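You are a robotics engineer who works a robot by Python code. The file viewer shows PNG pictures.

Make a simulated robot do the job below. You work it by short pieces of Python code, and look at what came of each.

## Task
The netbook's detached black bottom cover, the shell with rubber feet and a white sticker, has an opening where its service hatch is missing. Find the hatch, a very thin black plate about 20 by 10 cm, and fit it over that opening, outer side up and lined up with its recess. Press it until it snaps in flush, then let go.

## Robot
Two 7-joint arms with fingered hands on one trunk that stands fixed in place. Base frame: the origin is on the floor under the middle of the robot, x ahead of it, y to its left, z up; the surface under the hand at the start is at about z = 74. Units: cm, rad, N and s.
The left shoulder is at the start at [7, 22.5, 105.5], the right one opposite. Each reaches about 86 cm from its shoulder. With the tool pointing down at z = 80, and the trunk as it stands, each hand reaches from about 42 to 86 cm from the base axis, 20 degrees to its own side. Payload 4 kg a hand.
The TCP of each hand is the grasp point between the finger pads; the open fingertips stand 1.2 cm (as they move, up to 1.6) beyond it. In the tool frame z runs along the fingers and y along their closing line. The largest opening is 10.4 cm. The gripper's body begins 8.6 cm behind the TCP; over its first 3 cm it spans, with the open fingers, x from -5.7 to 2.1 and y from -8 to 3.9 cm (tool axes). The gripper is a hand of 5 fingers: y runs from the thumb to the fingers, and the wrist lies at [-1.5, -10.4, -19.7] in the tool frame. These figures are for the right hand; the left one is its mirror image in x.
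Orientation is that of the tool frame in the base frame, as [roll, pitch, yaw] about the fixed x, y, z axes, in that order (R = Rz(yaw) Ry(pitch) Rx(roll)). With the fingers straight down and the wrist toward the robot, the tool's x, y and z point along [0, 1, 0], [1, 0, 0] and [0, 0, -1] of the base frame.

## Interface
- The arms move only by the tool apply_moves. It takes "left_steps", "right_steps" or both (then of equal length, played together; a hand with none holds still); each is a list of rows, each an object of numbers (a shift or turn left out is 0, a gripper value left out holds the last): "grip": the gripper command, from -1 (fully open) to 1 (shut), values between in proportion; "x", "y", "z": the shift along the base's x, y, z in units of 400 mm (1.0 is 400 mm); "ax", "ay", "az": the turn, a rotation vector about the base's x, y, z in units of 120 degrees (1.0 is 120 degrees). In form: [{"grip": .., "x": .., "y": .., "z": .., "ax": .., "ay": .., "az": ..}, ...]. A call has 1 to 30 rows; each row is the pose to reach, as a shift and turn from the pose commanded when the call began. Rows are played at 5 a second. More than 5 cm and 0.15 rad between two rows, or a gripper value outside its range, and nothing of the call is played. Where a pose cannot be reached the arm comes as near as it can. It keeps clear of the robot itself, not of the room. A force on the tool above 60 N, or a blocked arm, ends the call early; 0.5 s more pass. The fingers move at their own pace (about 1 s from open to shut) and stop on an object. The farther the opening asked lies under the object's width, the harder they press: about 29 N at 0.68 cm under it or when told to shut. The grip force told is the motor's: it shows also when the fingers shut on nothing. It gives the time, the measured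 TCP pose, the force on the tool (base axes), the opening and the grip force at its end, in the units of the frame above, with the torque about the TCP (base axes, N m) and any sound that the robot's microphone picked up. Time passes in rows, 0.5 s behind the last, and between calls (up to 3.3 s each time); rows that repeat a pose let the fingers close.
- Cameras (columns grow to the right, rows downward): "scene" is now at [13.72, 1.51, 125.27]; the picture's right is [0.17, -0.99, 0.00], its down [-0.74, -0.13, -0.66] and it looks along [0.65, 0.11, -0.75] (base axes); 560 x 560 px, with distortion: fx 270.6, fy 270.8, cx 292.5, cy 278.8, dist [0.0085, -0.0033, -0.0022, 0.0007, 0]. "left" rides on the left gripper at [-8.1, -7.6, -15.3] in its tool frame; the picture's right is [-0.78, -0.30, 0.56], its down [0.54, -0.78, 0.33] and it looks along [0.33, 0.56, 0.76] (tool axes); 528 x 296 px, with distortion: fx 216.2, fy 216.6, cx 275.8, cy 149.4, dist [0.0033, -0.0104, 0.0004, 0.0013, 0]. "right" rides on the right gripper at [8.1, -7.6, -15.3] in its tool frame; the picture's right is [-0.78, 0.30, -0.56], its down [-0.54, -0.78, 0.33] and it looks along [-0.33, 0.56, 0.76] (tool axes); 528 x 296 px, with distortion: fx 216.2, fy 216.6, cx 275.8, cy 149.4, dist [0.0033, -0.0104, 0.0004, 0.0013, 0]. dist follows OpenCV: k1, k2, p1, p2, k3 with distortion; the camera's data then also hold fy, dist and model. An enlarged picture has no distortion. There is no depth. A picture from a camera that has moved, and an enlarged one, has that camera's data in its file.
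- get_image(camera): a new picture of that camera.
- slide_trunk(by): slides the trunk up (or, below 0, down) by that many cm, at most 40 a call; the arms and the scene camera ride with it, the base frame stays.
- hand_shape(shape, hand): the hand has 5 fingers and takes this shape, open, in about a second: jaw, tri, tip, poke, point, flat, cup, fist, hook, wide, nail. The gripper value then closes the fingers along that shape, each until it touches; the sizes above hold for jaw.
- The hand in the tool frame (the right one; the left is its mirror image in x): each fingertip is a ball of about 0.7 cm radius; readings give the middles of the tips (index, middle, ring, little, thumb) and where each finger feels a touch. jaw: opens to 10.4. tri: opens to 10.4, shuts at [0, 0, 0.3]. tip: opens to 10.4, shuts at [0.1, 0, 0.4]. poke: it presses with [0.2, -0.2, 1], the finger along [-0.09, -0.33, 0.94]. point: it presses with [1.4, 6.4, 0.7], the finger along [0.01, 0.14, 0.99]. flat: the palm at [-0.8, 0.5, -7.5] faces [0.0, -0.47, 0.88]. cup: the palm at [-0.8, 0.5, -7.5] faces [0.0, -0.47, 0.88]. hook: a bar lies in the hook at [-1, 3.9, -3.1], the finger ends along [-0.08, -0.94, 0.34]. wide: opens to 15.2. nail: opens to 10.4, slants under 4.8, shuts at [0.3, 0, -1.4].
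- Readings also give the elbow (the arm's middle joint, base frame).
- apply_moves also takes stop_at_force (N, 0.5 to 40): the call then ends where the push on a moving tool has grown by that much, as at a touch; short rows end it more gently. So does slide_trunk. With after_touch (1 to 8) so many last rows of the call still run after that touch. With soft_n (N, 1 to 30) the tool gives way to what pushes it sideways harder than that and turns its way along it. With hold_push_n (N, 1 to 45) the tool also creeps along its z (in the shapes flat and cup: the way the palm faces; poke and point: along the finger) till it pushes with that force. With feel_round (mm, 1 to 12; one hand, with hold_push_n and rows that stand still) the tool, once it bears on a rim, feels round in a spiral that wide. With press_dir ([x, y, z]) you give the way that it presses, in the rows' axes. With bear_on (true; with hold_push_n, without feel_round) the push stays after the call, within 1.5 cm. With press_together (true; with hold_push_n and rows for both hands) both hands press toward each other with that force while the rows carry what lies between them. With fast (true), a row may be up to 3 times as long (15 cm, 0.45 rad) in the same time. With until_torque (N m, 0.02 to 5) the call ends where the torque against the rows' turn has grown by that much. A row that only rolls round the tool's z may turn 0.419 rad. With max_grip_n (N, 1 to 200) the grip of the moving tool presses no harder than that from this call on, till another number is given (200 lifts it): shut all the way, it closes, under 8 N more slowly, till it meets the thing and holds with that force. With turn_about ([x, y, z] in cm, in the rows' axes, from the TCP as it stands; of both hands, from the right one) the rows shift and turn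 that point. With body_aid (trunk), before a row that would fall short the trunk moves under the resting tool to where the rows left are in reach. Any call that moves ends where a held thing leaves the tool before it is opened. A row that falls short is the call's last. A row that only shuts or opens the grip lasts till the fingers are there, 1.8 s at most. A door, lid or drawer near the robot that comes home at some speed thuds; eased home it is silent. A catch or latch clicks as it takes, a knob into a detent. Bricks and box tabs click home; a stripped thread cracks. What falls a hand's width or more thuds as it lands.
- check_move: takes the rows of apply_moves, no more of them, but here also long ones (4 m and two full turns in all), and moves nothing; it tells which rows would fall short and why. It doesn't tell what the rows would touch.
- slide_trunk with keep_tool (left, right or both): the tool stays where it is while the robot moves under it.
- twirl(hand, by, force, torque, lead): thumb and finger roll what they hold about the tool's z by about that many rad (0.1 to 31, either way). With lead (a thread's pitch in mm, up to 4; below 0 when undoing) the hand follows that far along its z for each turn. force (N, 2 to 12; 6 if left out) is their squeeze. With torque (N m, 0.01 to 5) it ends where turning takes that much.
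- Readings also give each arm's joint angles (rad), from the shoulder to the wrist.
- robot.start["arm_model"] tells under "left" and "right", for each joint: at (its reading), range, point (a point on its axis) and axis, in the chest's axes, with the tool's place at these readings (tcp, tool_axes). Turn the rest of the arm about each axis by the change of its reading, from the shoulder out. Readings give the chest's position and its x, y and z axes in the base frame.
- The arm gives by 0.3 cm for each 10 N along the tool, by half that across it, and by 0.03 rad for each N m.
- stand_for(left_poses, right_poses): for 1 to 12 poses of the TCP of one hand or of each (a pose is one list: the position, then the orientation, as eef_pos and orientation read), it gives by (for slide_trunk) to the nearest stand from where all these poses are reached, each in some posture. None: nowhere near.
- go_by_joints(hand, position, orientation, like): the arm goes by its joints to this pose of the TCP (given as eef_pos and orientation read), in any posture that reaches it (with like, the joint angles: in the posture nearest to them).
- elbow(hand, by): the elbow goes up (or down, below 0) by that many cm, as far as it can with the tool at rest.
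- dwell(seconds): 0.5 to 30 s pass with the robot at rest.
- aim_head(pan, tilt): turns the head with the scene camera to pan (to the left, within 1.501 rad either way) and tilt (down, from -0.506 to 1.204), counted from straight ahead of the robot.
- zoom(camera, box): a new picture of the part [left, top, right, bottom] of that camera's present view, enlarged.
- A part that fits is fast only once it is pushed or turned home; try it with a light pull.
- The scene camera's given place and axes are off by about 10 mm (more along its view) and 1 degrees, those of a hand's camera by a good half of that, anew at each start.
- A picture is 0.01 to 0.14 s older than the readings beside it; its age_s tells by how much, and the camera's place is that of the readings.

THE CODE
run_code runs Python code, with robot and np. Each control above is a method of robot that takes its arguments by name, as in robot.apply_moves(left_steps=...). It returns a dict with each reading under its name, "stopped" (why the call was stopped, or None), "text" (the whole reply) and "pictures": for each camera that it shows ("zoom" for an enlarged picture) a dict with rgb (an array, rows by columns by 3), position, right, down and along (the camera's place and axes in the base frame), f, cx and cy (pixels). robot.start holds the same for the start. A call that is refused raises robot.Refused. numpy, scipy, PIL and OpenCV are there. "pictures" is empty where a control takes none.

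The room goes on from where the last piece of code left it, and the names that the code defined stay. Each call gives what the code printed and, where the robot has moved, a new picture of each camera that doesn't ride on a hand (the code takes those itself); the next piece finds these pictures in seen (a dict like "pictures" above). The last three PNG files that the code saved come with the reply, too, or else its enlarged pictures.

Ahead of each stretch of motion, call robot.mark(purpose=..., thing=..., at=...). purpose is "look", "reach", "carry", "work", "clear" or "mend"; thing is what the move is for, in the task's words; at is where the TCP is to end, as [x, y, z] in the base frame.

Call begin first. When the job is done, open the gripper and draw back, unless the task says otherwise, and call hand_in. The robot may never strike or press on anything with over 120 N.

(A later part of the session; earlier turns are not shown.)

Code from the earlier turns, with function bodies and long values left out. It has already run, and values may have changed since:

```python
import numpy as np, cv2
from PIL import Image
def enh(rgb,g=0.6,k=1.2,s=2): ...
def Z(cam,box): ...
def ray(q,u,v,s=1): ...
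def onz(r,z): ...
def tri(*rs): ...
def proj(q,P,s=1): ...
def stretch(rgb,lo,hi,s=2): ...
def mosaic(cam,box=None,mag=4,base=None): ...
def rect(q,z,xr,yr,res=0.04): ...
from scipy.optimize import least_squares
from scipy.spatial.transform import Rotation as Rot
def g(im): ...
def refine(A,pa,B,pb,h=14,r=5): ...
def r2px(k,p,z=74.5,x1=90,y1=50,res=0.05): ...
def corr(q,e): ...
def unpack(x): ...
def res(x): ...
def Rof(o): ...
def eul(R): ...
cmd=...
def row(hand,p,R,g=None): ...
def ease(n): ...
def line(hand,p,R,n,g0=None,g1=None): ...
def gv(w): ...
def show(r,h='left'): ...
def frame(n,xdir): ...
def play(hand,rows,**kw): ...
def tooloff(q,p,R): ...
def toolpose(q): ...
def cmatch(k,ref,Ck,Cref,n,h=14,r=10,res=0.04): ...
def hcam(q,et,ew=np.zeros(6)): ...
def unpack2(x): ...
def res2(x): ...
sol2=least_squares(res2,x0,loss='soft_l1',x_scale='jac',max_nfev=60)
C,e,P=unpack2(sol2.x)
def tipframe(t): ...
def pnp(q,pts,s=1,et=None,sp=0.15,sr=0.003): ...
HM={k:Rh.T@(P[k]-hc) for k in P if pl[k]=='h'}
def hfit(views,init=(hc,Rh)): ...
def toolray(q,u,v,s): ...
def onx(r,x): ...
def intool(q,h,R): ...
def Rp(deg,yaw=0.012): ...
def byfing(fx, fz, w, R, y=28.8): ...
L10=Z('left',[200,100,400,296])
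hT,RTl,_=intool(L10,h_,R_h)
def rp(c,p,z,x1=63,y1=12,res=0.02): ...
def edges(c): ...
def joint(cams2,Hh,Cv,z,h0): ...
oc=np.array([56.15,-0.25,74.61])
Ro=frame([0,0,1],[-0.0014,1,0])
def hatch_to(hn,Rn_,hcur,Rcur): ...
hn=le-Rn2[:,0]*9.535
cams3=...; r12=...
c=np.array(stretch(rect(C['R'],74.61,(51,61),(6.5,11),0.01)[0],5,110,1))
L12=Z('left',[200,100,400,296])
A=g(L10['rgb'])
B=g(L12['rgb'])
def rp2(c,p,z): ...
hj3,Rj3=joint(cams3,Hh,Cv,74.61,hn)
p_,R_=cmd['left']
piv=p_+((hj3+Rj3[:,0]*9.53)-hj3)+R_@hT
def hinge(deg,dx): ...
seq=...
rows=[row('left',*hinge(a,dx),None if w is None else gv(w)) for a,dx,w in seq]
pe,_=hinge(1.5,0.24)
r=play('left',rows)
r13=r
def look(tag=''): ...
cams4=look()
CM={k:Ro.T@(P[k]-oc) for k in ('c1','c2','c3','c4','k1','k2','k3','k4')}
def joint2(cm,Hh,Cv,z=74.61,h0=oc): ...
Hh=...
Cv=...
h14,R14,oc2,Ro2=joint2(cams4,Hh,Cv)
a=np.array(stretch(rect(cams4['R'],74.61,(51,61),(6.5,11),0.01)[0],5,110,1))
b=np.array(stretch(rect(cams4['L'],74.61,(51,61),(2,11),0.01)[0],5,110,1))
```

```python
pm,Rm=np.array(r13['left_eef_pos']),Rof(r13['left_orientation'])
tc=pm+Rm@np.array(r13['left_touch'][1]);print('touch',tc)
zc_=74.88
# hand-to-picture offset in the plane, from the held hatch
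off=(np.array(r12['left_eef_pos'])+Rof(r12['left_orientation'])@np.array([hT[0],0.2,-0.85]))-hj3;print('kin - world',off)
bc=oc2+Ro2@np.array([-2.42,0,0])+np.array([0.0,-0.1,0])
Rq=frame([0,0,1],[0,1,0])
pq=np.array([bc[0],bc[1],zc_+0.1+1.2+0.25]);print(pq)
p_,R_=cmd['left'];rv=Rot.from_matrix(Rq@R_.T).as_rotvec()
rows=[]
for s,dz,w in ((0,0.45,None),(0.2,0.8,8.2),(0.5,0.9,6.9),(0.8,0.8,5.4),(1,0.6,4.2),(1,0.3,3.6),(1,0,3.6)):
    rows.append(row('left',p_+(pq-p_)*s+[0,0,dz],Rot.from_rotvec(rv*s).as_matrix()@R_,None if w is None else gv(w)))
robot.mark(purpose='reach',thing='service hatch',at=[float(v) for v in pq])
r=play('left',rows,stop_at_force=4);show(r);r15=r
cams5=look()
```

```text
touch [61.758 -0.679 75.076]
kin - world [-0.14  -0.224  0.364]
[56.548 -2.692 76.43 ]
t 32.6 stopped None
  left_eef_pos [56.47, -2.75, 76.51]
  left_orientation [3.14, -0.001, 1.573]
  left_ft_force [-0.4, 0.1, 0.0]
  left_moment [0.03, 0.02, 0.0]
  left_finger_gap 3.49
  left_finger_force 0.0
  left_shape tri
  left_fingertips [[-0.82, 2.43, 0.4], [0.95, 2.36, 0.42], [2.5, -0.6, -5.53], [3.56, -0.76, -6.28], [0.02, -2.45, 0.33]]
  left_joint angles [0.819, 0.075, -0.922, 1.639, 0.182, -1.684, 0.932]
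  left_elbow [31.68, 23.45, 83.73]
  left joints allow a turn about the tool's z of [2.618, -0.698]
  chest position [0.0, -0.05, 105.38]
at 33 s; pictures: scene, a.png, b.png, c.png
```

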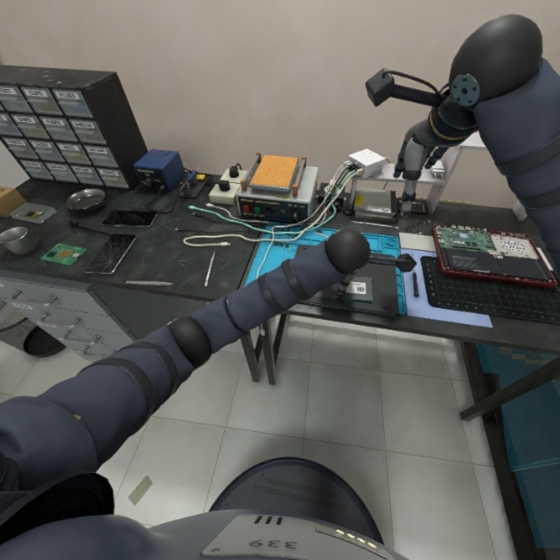

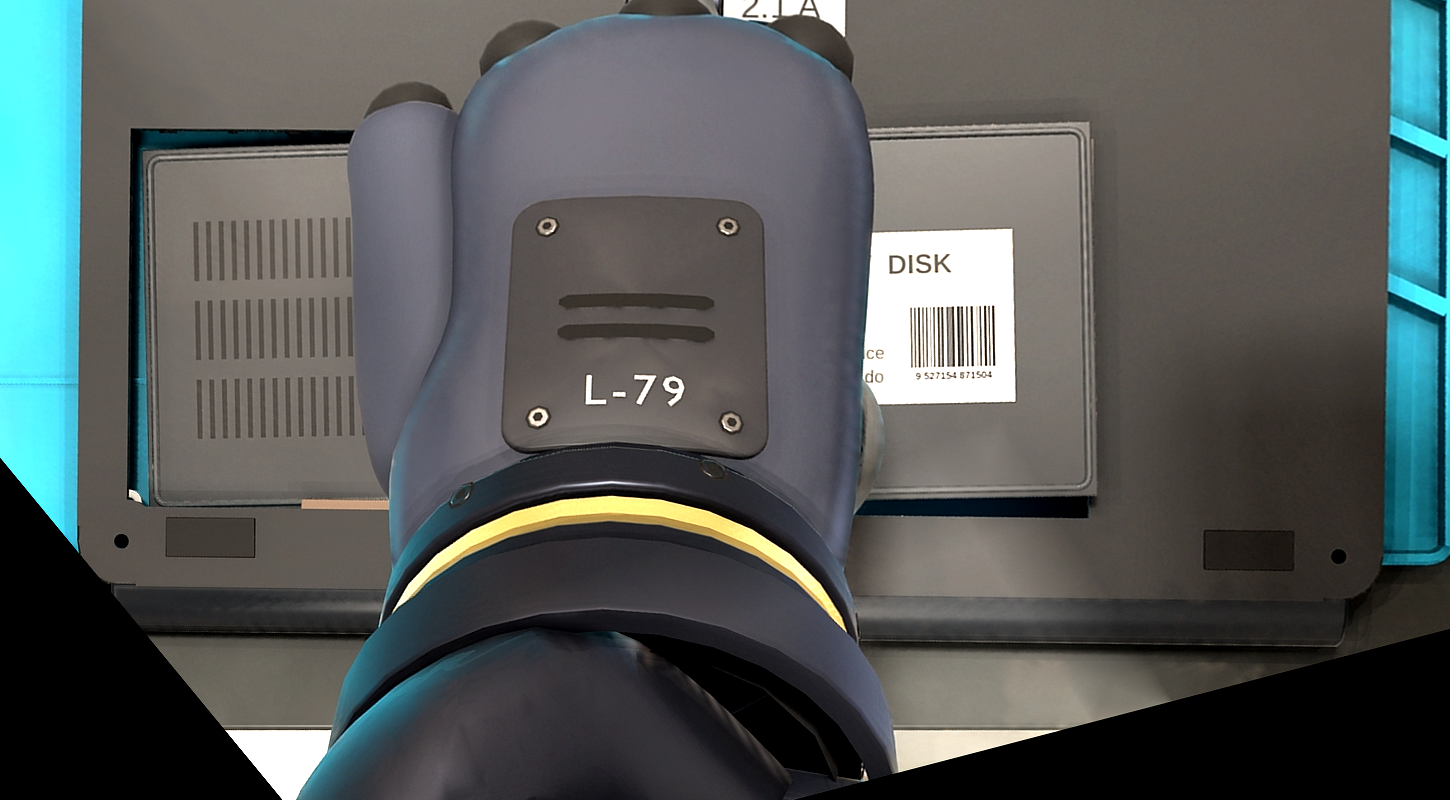

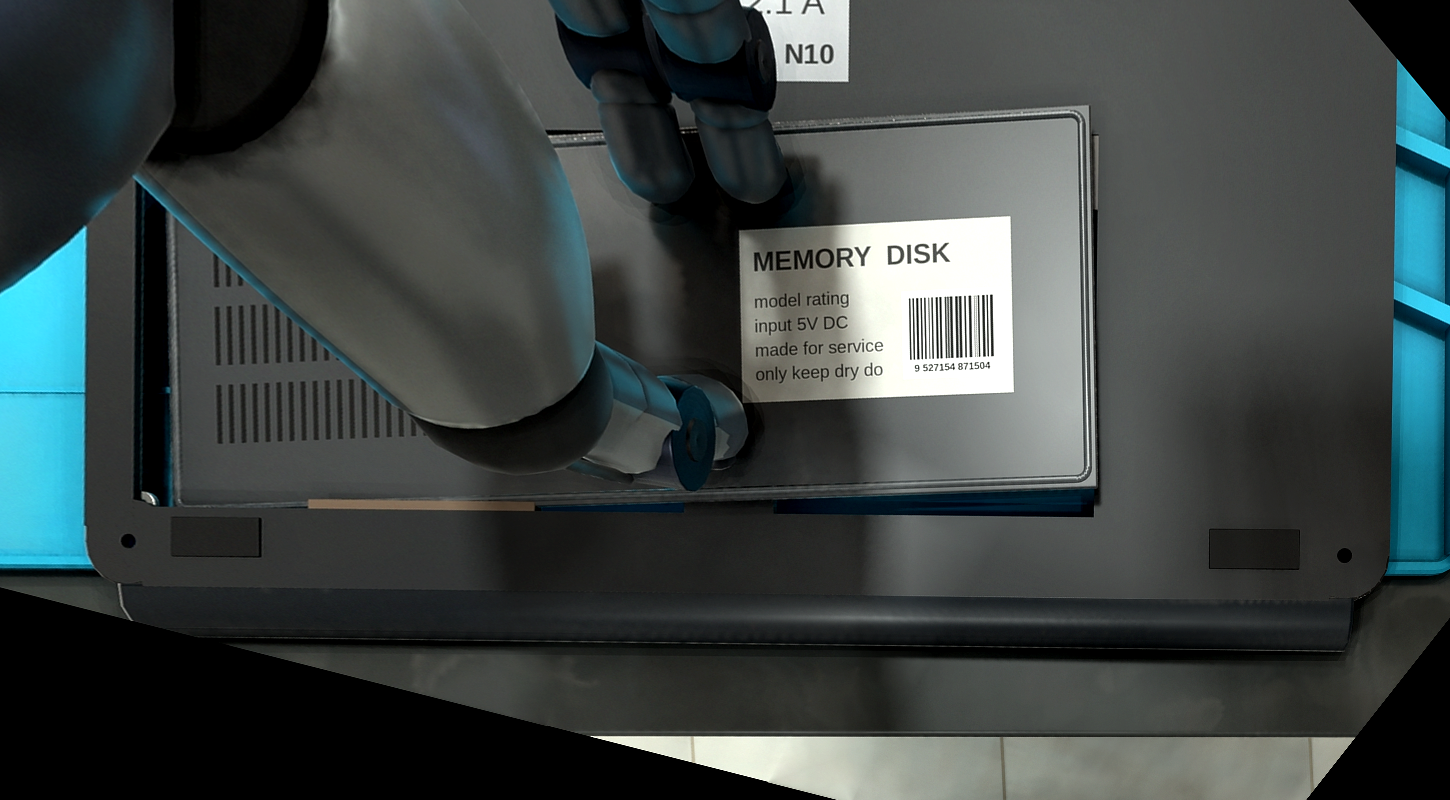

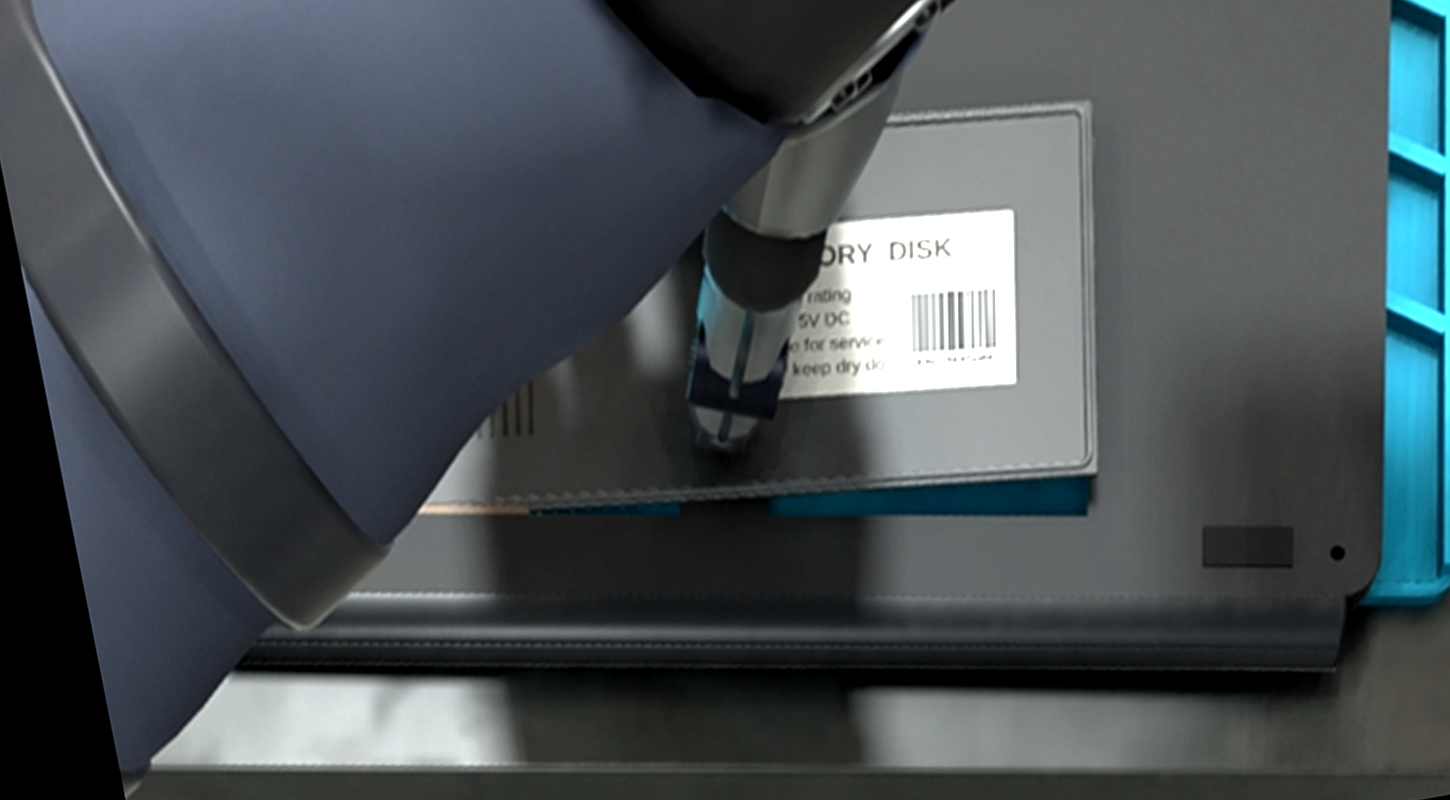

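```python
p_,R_=cmd['left']
def tw(s,deg,d): return row('left',p_+np.array(d)*s,Rot.from_rotvec([0,0,np.radians(deg)*s]).as_matrix()@R_)
rows=[tw(s,-1.9,[-0.14,0.04,0]) for s in (0,0,0,0,0.15,0.35,0.6,0.82,1,1)]
robot.mark(purpose='work',thing='service hatch',at=[float(v) for v in p_+[-0.14,0.04,-0.2]])
r=play('left',rows,hold_push_n=3.5);show(r);r16=r;print(r['text'][-300:])
cams6=look()
```

```text
t 35.1 stopped None
  left_eef_pos [56.41, -2.73, 76.38]
  left_orientation [-3.14, 0.001, 1.543]
  left_ft_force [0.4, -0.1, 1.4]
  left_moment [0.02, -0.04, -0.04]
  left_finger_gap 3.69
  left_finger_force 0.1
  left_shape tri
  left_fingertips [[-0.82, 2.51, 0.3], [0.88, 2.61, 0.42], [2.54, -0.72, -5.57], [3.64, -0.79, -6.15], [0.02, -2.64, 0.31]]
  left_touch [[-1.31, 2.6, 1.2], None, None, None, None]
  left_joint angles [0.813, 0.086, -0.92, 1.649, 0.197, -1.67, 0.909]
  left_elbow [32.07, 23.89, 83.82]
  left joints allow a turn about the tool's z of [2.618, -0.698]
  chest position [-0.01, -0.06, 105.37]
: [37.87, -33.35, 100.68]
left joints allow a turn about the tool's z of: [2.618, -0.698]
trunk travel left (down, up): [-55.0, 39.0]
chest position: [-0.01, -0.06, 105.37]
chest axes: [[1.0, -0.0001, -0.0001], [0.0001, 1.0, 0.0001], [0.0001, -0.0001, 1.0]]
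head pan, tilt: [0.171, 0.848]
heard: snap
at 35 s; pictures: scene, a.png, b.png, c.png
```

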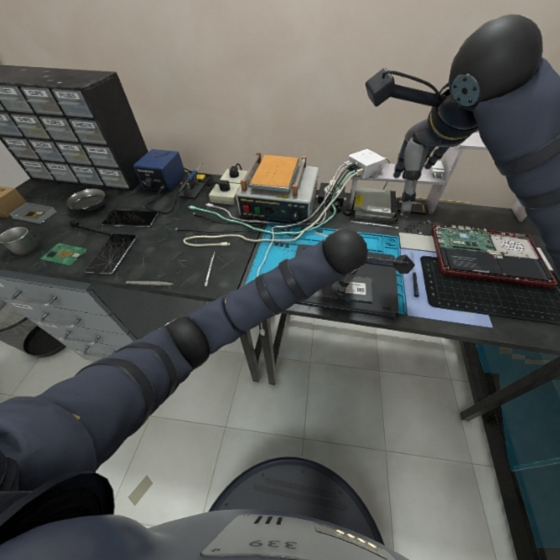

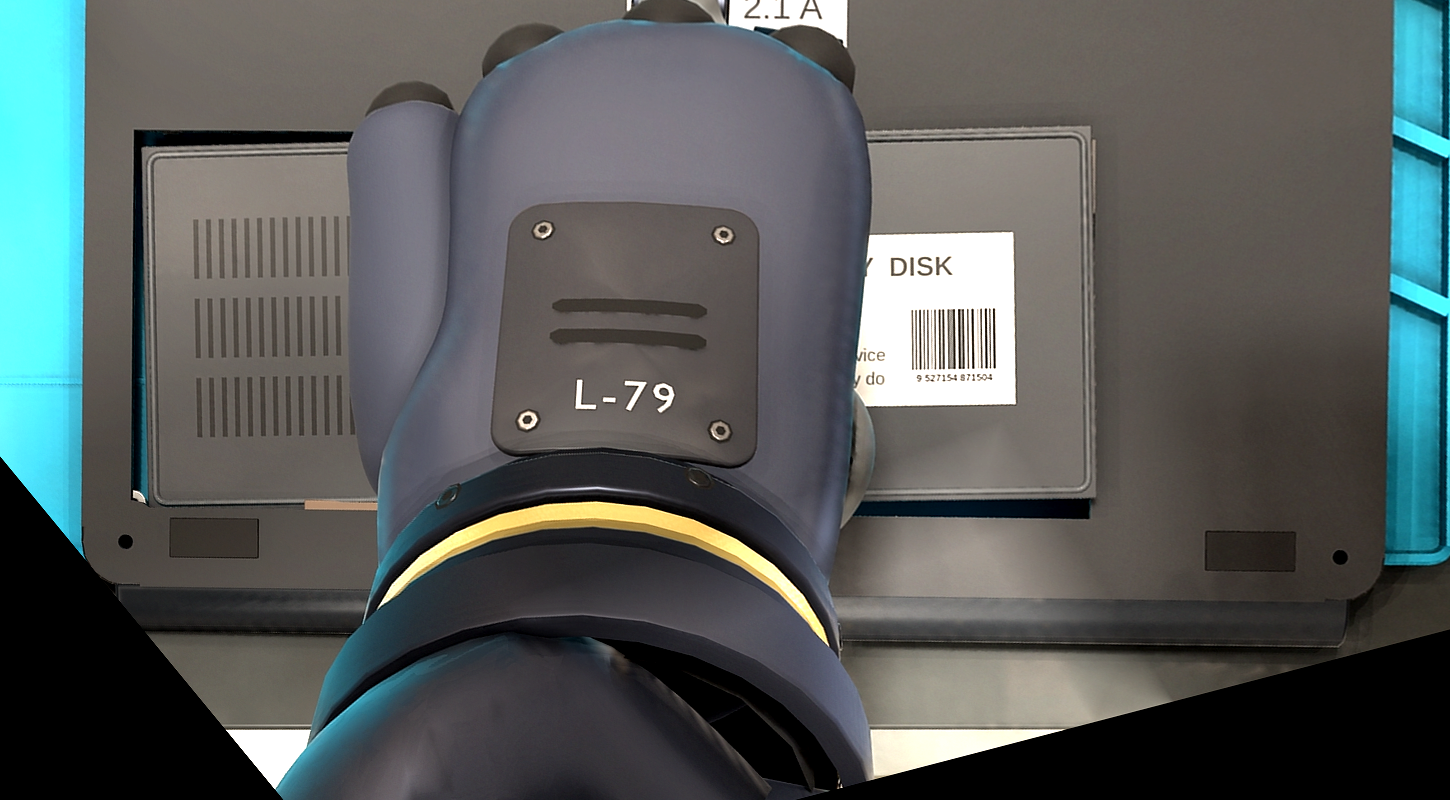

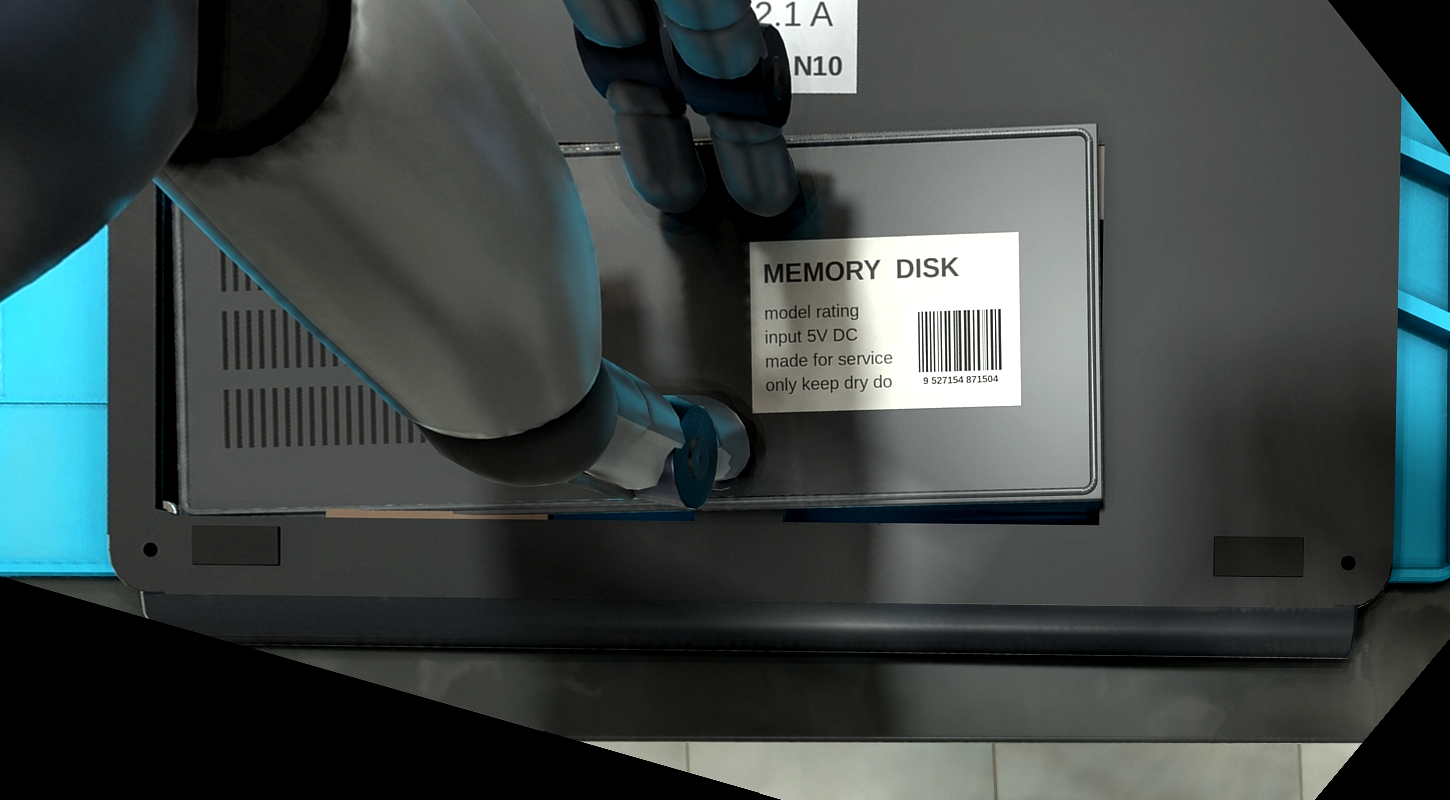

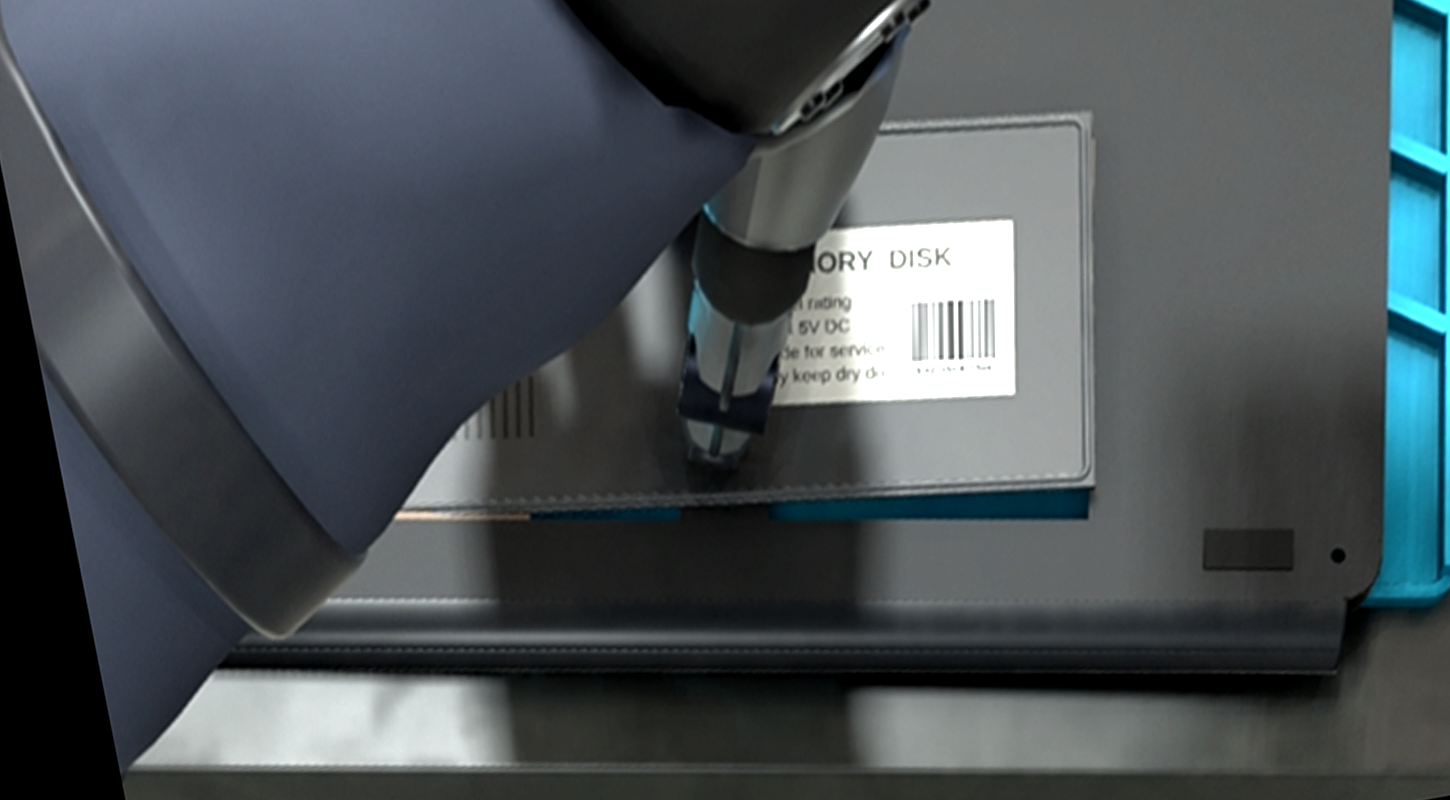

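```python
print({k:v for k,v in r16.items() if 'hear' in k or 'sound' in k})
Hh={'R':dict(TL=(142,147),TR=(1091,125),BR=(1096,498),l2=(1013,232),l3=(1016,404)),
'L':dict(TR=(1096,123),BR=(1102,499),l1=(750,242),l2=(1018,232),l3=(1021,405),l4=(753,412)),
'S':dict(TR=(1091,111),BR=(1095,485),l2=(1013,220),l3=(1015,395))}
Cv={'R':dict(c2=(125,541),c4=(1340,557),wg=(1089,519),wa=(135,129)),'L':dict(c2=(150,549),c4=(1348,563),k3=(857,93),wg=(1099,524)),'S':dict(c4=(1338,555),wg=(1088,518))}
h16,R16,oc3,Ro3=joint2(cams6,Hh,Cv)
a=np.array(stretch(rect(cams6['R'],74.61,(51,61),(4.5,11),0.01)[0],5,110,1));b=np.array(stretch(rect(cams6['L'],74.61,(51,61),(2,11),0.01)[0],5,110,1))
Image.fromarray(np.hstack([a,b])).save('a.png')
a=np.array(stretch(rect(cams6['R'],74.61,(51,61),(-11,-6),0.01)[0],5,130,1));b=np.array(stretch(rect(cams6['L'],74.61,(51,61),(-11,-2),0.01)[0],5,130,1))
Image.fromarray(np.hstack([a,b])).save('b.png')
```

```text
{'heard': 'snap'}
cost 18.0 cover [56.538 -0.218 74.61 ] yaw -0.73 | hatch [56.596 -0.279 74.638] rot [-1.932 -0.624  0.723]
hatch in the opening (along, across, down): [-0.06   0.059 -0.028] yaw 1.45 {'TL': array([9.54, 3.48, 0.25]), 'BL': array([ 9.36, -3.84,  0.33]), 'TR': array([-9.48,  3.96, -0.39]), 'BR': array([-9.66, -3.36, -0.31])}
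L tweak [0.104 0.003 0.113 0.01  0.001 0.001]
at 35 s; pictures: a.png, b.png
```

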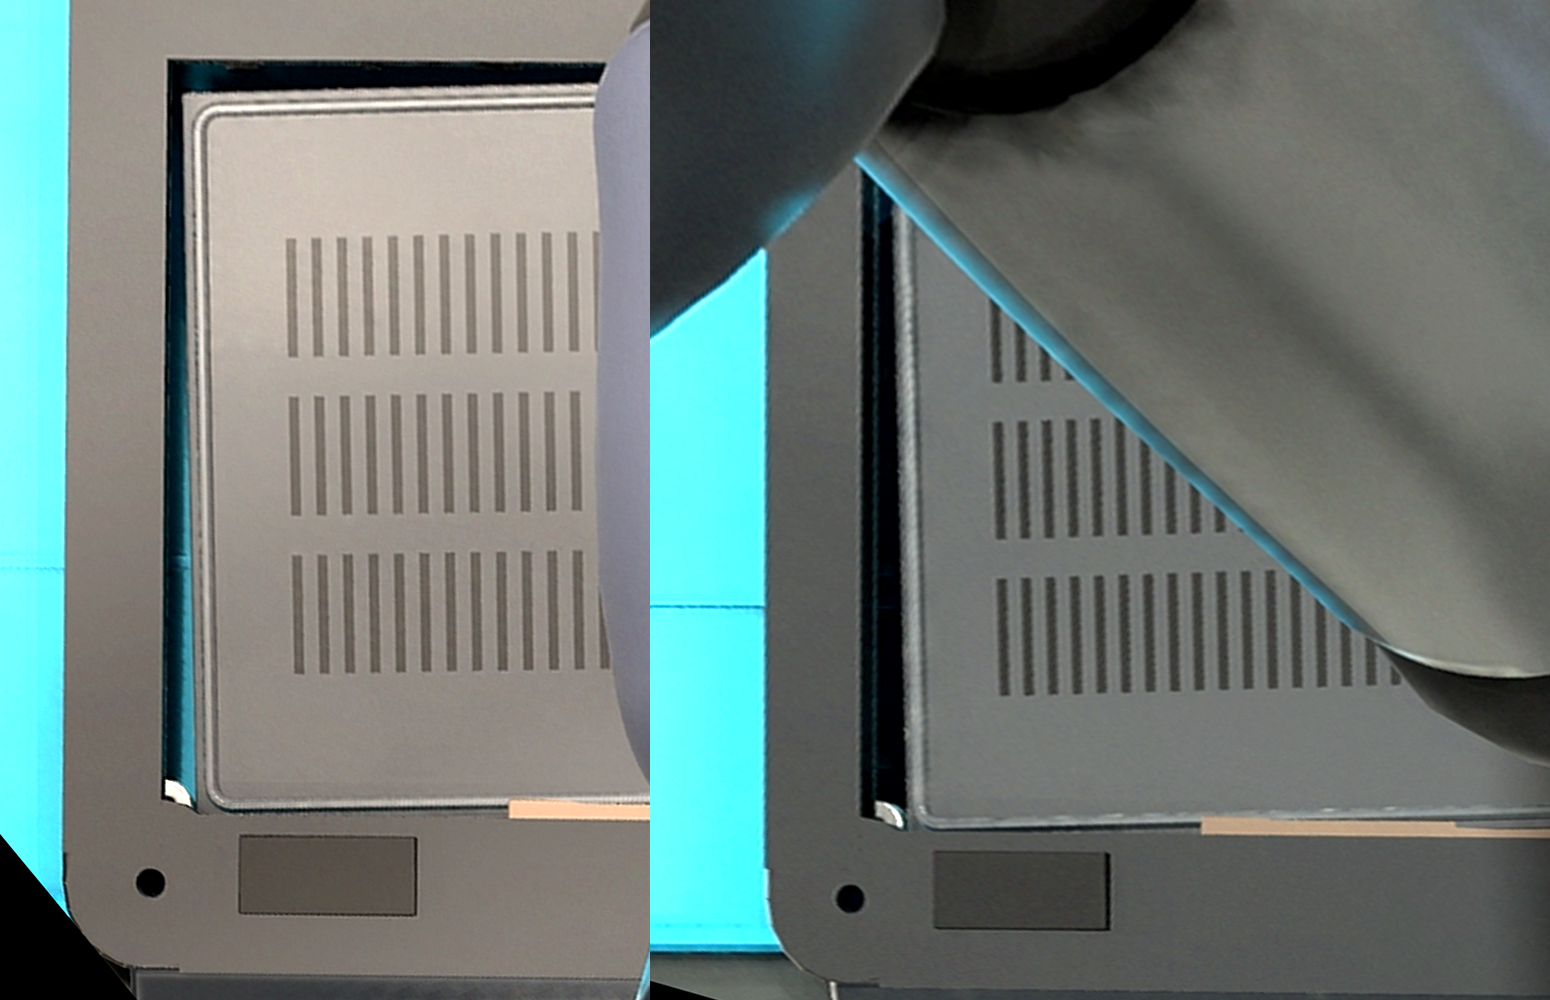

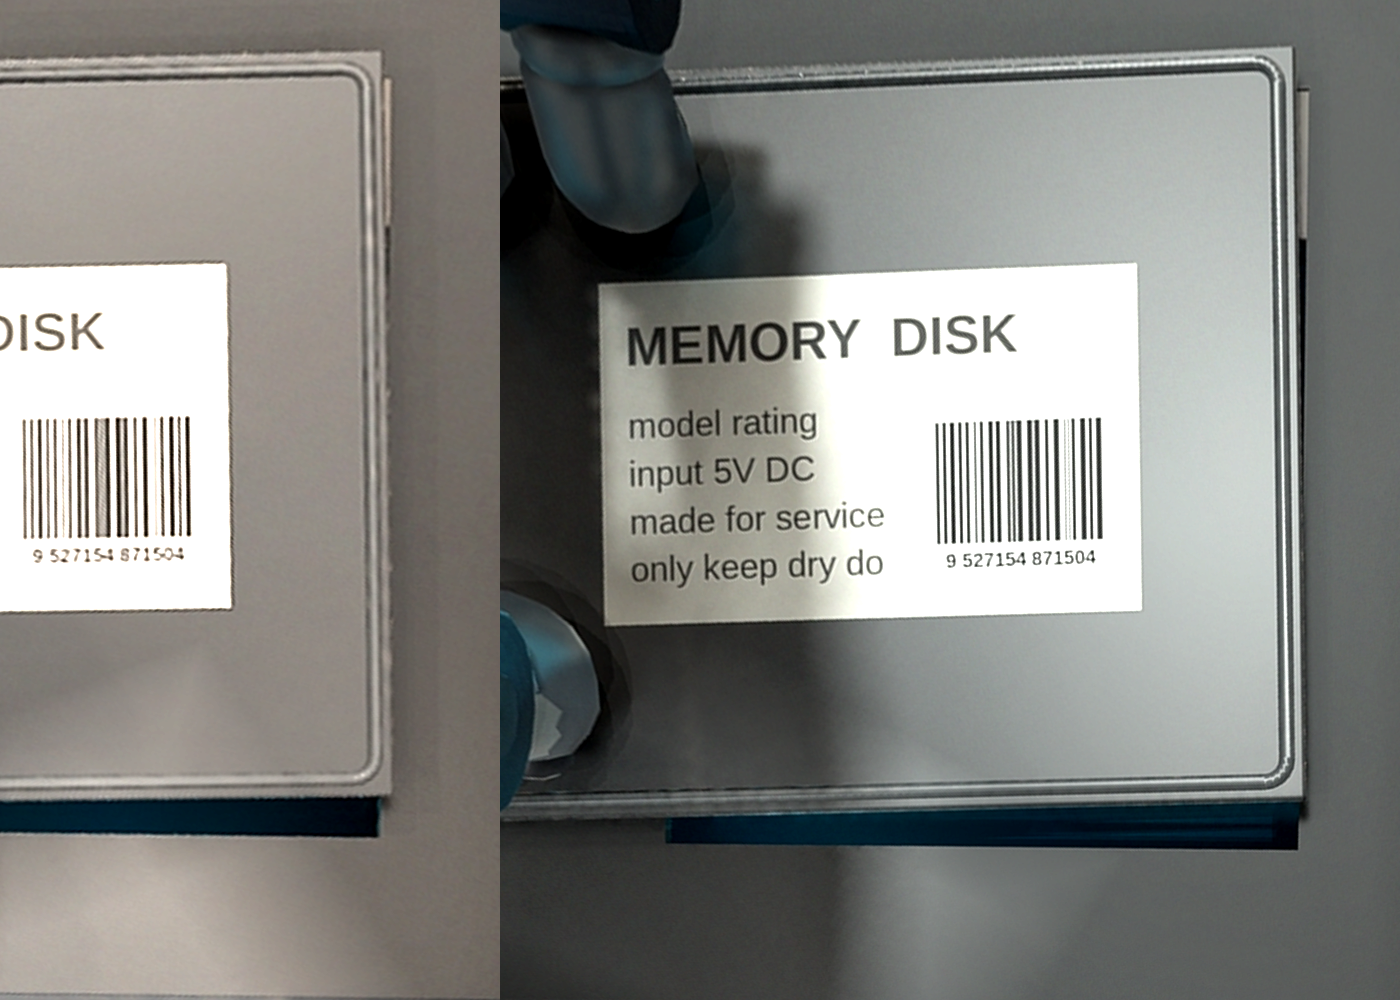

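```python
p_,R_=cmd['left']
pr=np.array([56.45,-7.2,76.95])
rows=[row('left',p_+np.array(d),R_) for d in ([0,0,0.35],[0,-0.5,0.75],[0.01,-1.7,0.95],[0.02,-3.1,0.9],[0.04,-4.1,0.72])]+[row('left',pr,R_)]
chk=robot.check_move(left_steps=rows);print(chk['text'])
if 'every row is in reach' in chk['text']:
    robot.mark(purpose='reach',thing='service hatch',at=[float(v) for v in pr])
    r=play('left',rows);show(r);r17=r;print(r.get('heard'))
    cams7=look()
```

```text
every row is in reach
left fingertips at the last pose, as now bent (base frame): [[58.8, -8.2, 76.5], [59.0, -6.4, 76.5], [55.7, -4.7, 82.5], [55.7, -3.6, 83.1], [53.8, -7.1, 76.6]]
t 36.6 stopped None
  left_eef_pos [56.35, -7.28, 76.86]
  left_orientation [-3.137, -0.002, 1.542]
  left_ft_force [0.4, -0.5, 1.1]
  left_moment [-0.01, -0.03, 0.04]
  left_finger_gap 3.7
  left_finger_force 0.1
  left_shape tri
  left_fingertips [[-0.94, 2.41, 0.32], [0.88, 2.61, 0.42], [2.54, -0.72, -5.57], [3.64, -0.79, -6.15], [0.02, -2.64, 0.31]]
  left_joint angles [0.874, -0.017, -0.981, 1.536, 0.192, -1.667, 0.967]
  left_elbow [33.19, 20.32, 84.99]
  left joints allow a turn about the tool's z of [2.443, -0.698]
  chest position [0.02, -0.09, 105.55]
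pop
at 37 s; pictures: scene, a.png, b.png, c.png
```

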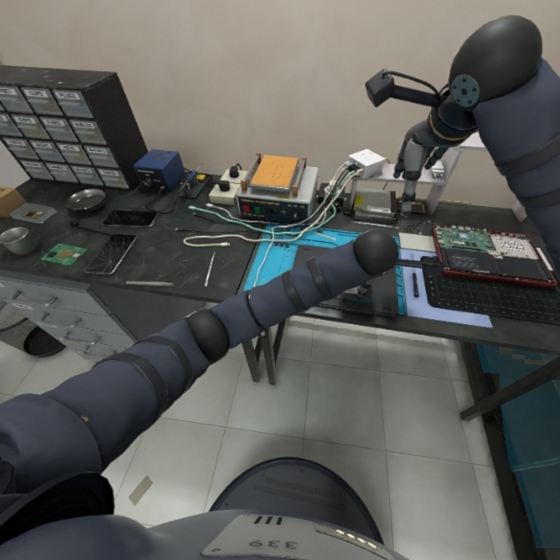

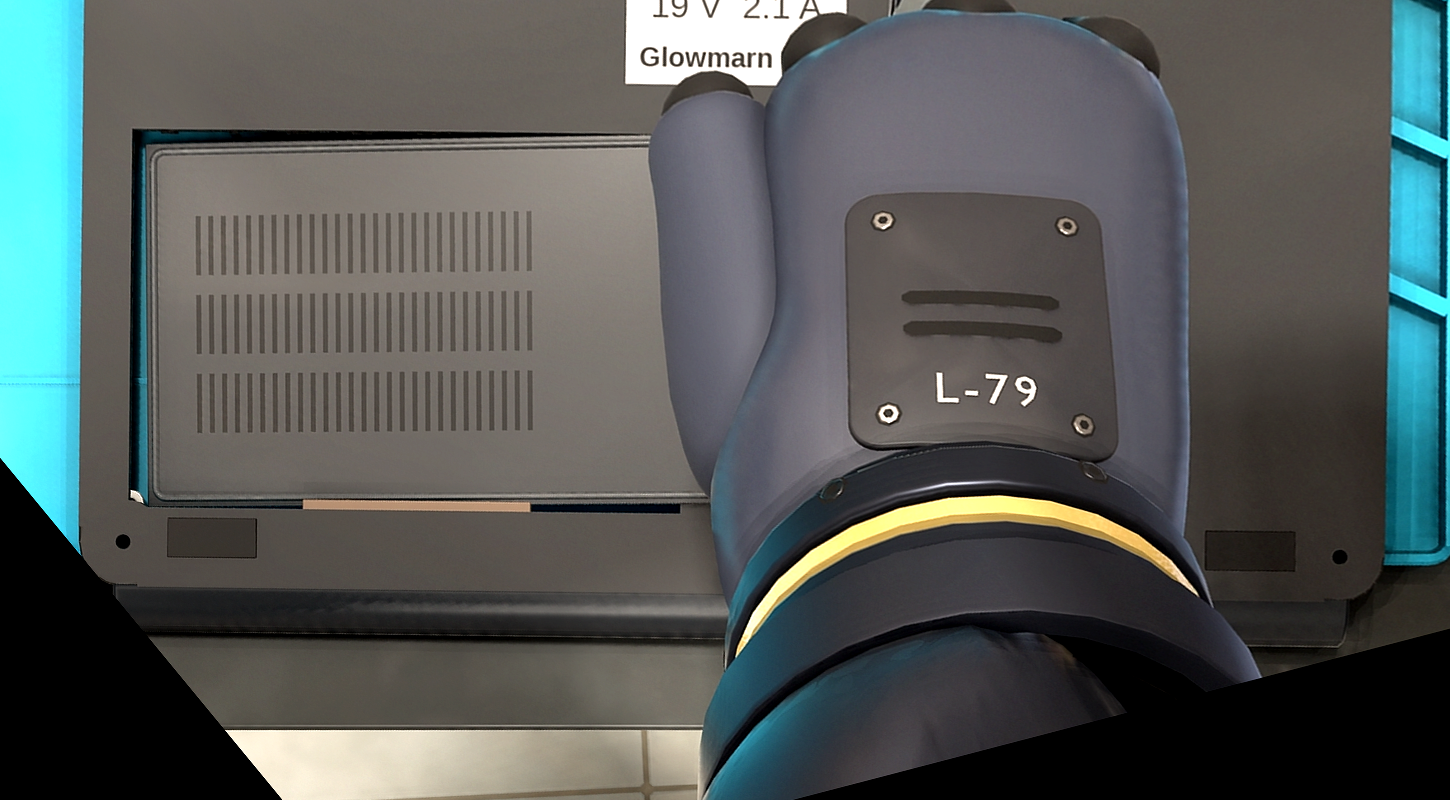

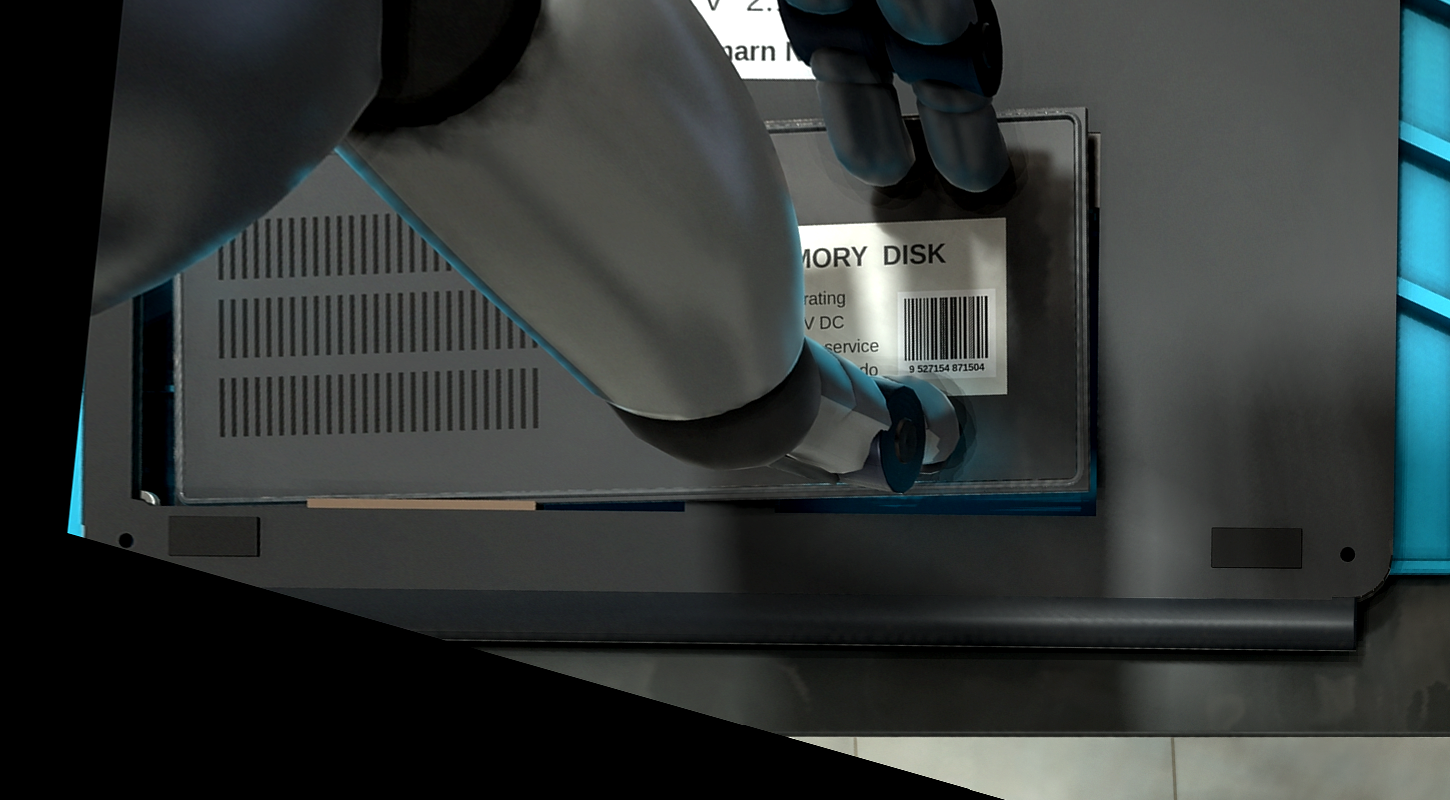

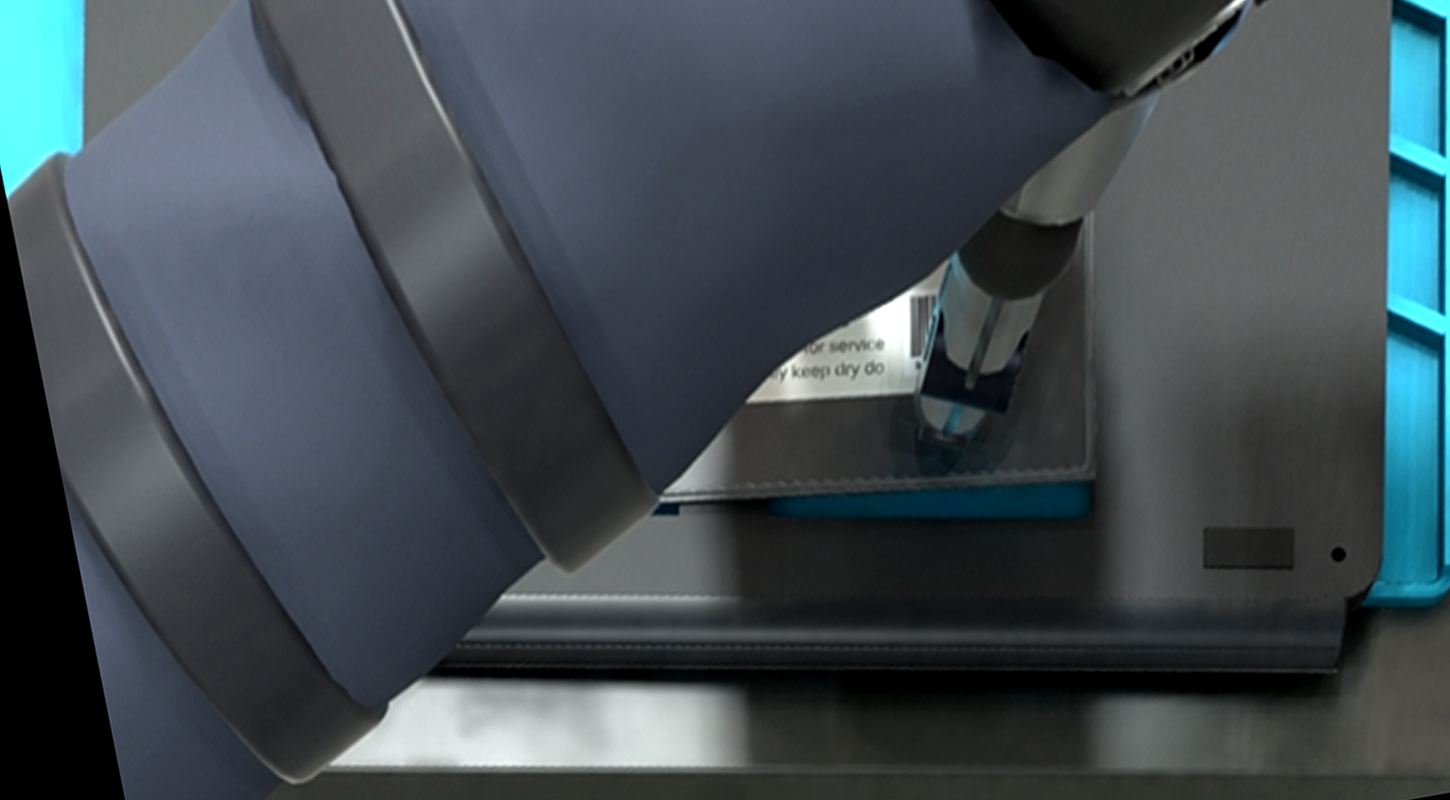

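```python
Hh={'R':dict(TL=(146,144),BL=(150,503),v1=(196,215),v2=(531,211),v3=(532,430),v4=(198,433)),
'L':dict(TR=(1087,108),BR=(1090,490),l2=(1005,218),l3=(1007,394)),
'S':dict(BR=(1094,478))}
Cv={'R':dict(c2=(123,541),c4=(1340,556),wa=(133,129),k4=(625,83)),'L':dict(c2=(126,540),c4=(1347,554),wg=(1096,516),wf=(1101,132)),'S':dict(c4=(1338,554))}
h17,R17,oc4,Ro4=joint2(cams7,Hh,Cv)
a=np.array(stretch(rect(cams7['R'],74.61,(51,61),(-2,11),0.01)[0],5,110,1));Image.fromarray(a).save('a.png')
b=np.array(stretch(rect(cams7['L'],74.61,(51,55),(-3,11),0.01)[0],5,110,1));c=np.array(stretch(rect(cams7['L'],74.61,(51,61),(-11,3),0.01)[0],5,110,1));Image.fromarray(np.vstack([b,c])).save('b.png')
```

```text
cost 15.6 cover [56.563 -0.215 74.61 ] yaw -0.66 | hatch [56.67  -0.232 74.484] rot [-3.903 -1.037  0.271]
hatch in the opening (along, across, down): [-0.016  0.106  0.126] yaw 0.93 {'TL': array([9.53, 3.62, 0.71]), 'BL': array([ 9.42, -3.71,  0.84]), 'TR': array([-9.45,  3.92, -0.59]), 'BR': array([-9.57, -3.41, -0.46])}
L tweak [-0.004  0.142 -0.064  0.     0.    -0.   ]
at 37 s; pictures: a.png, b.png
```

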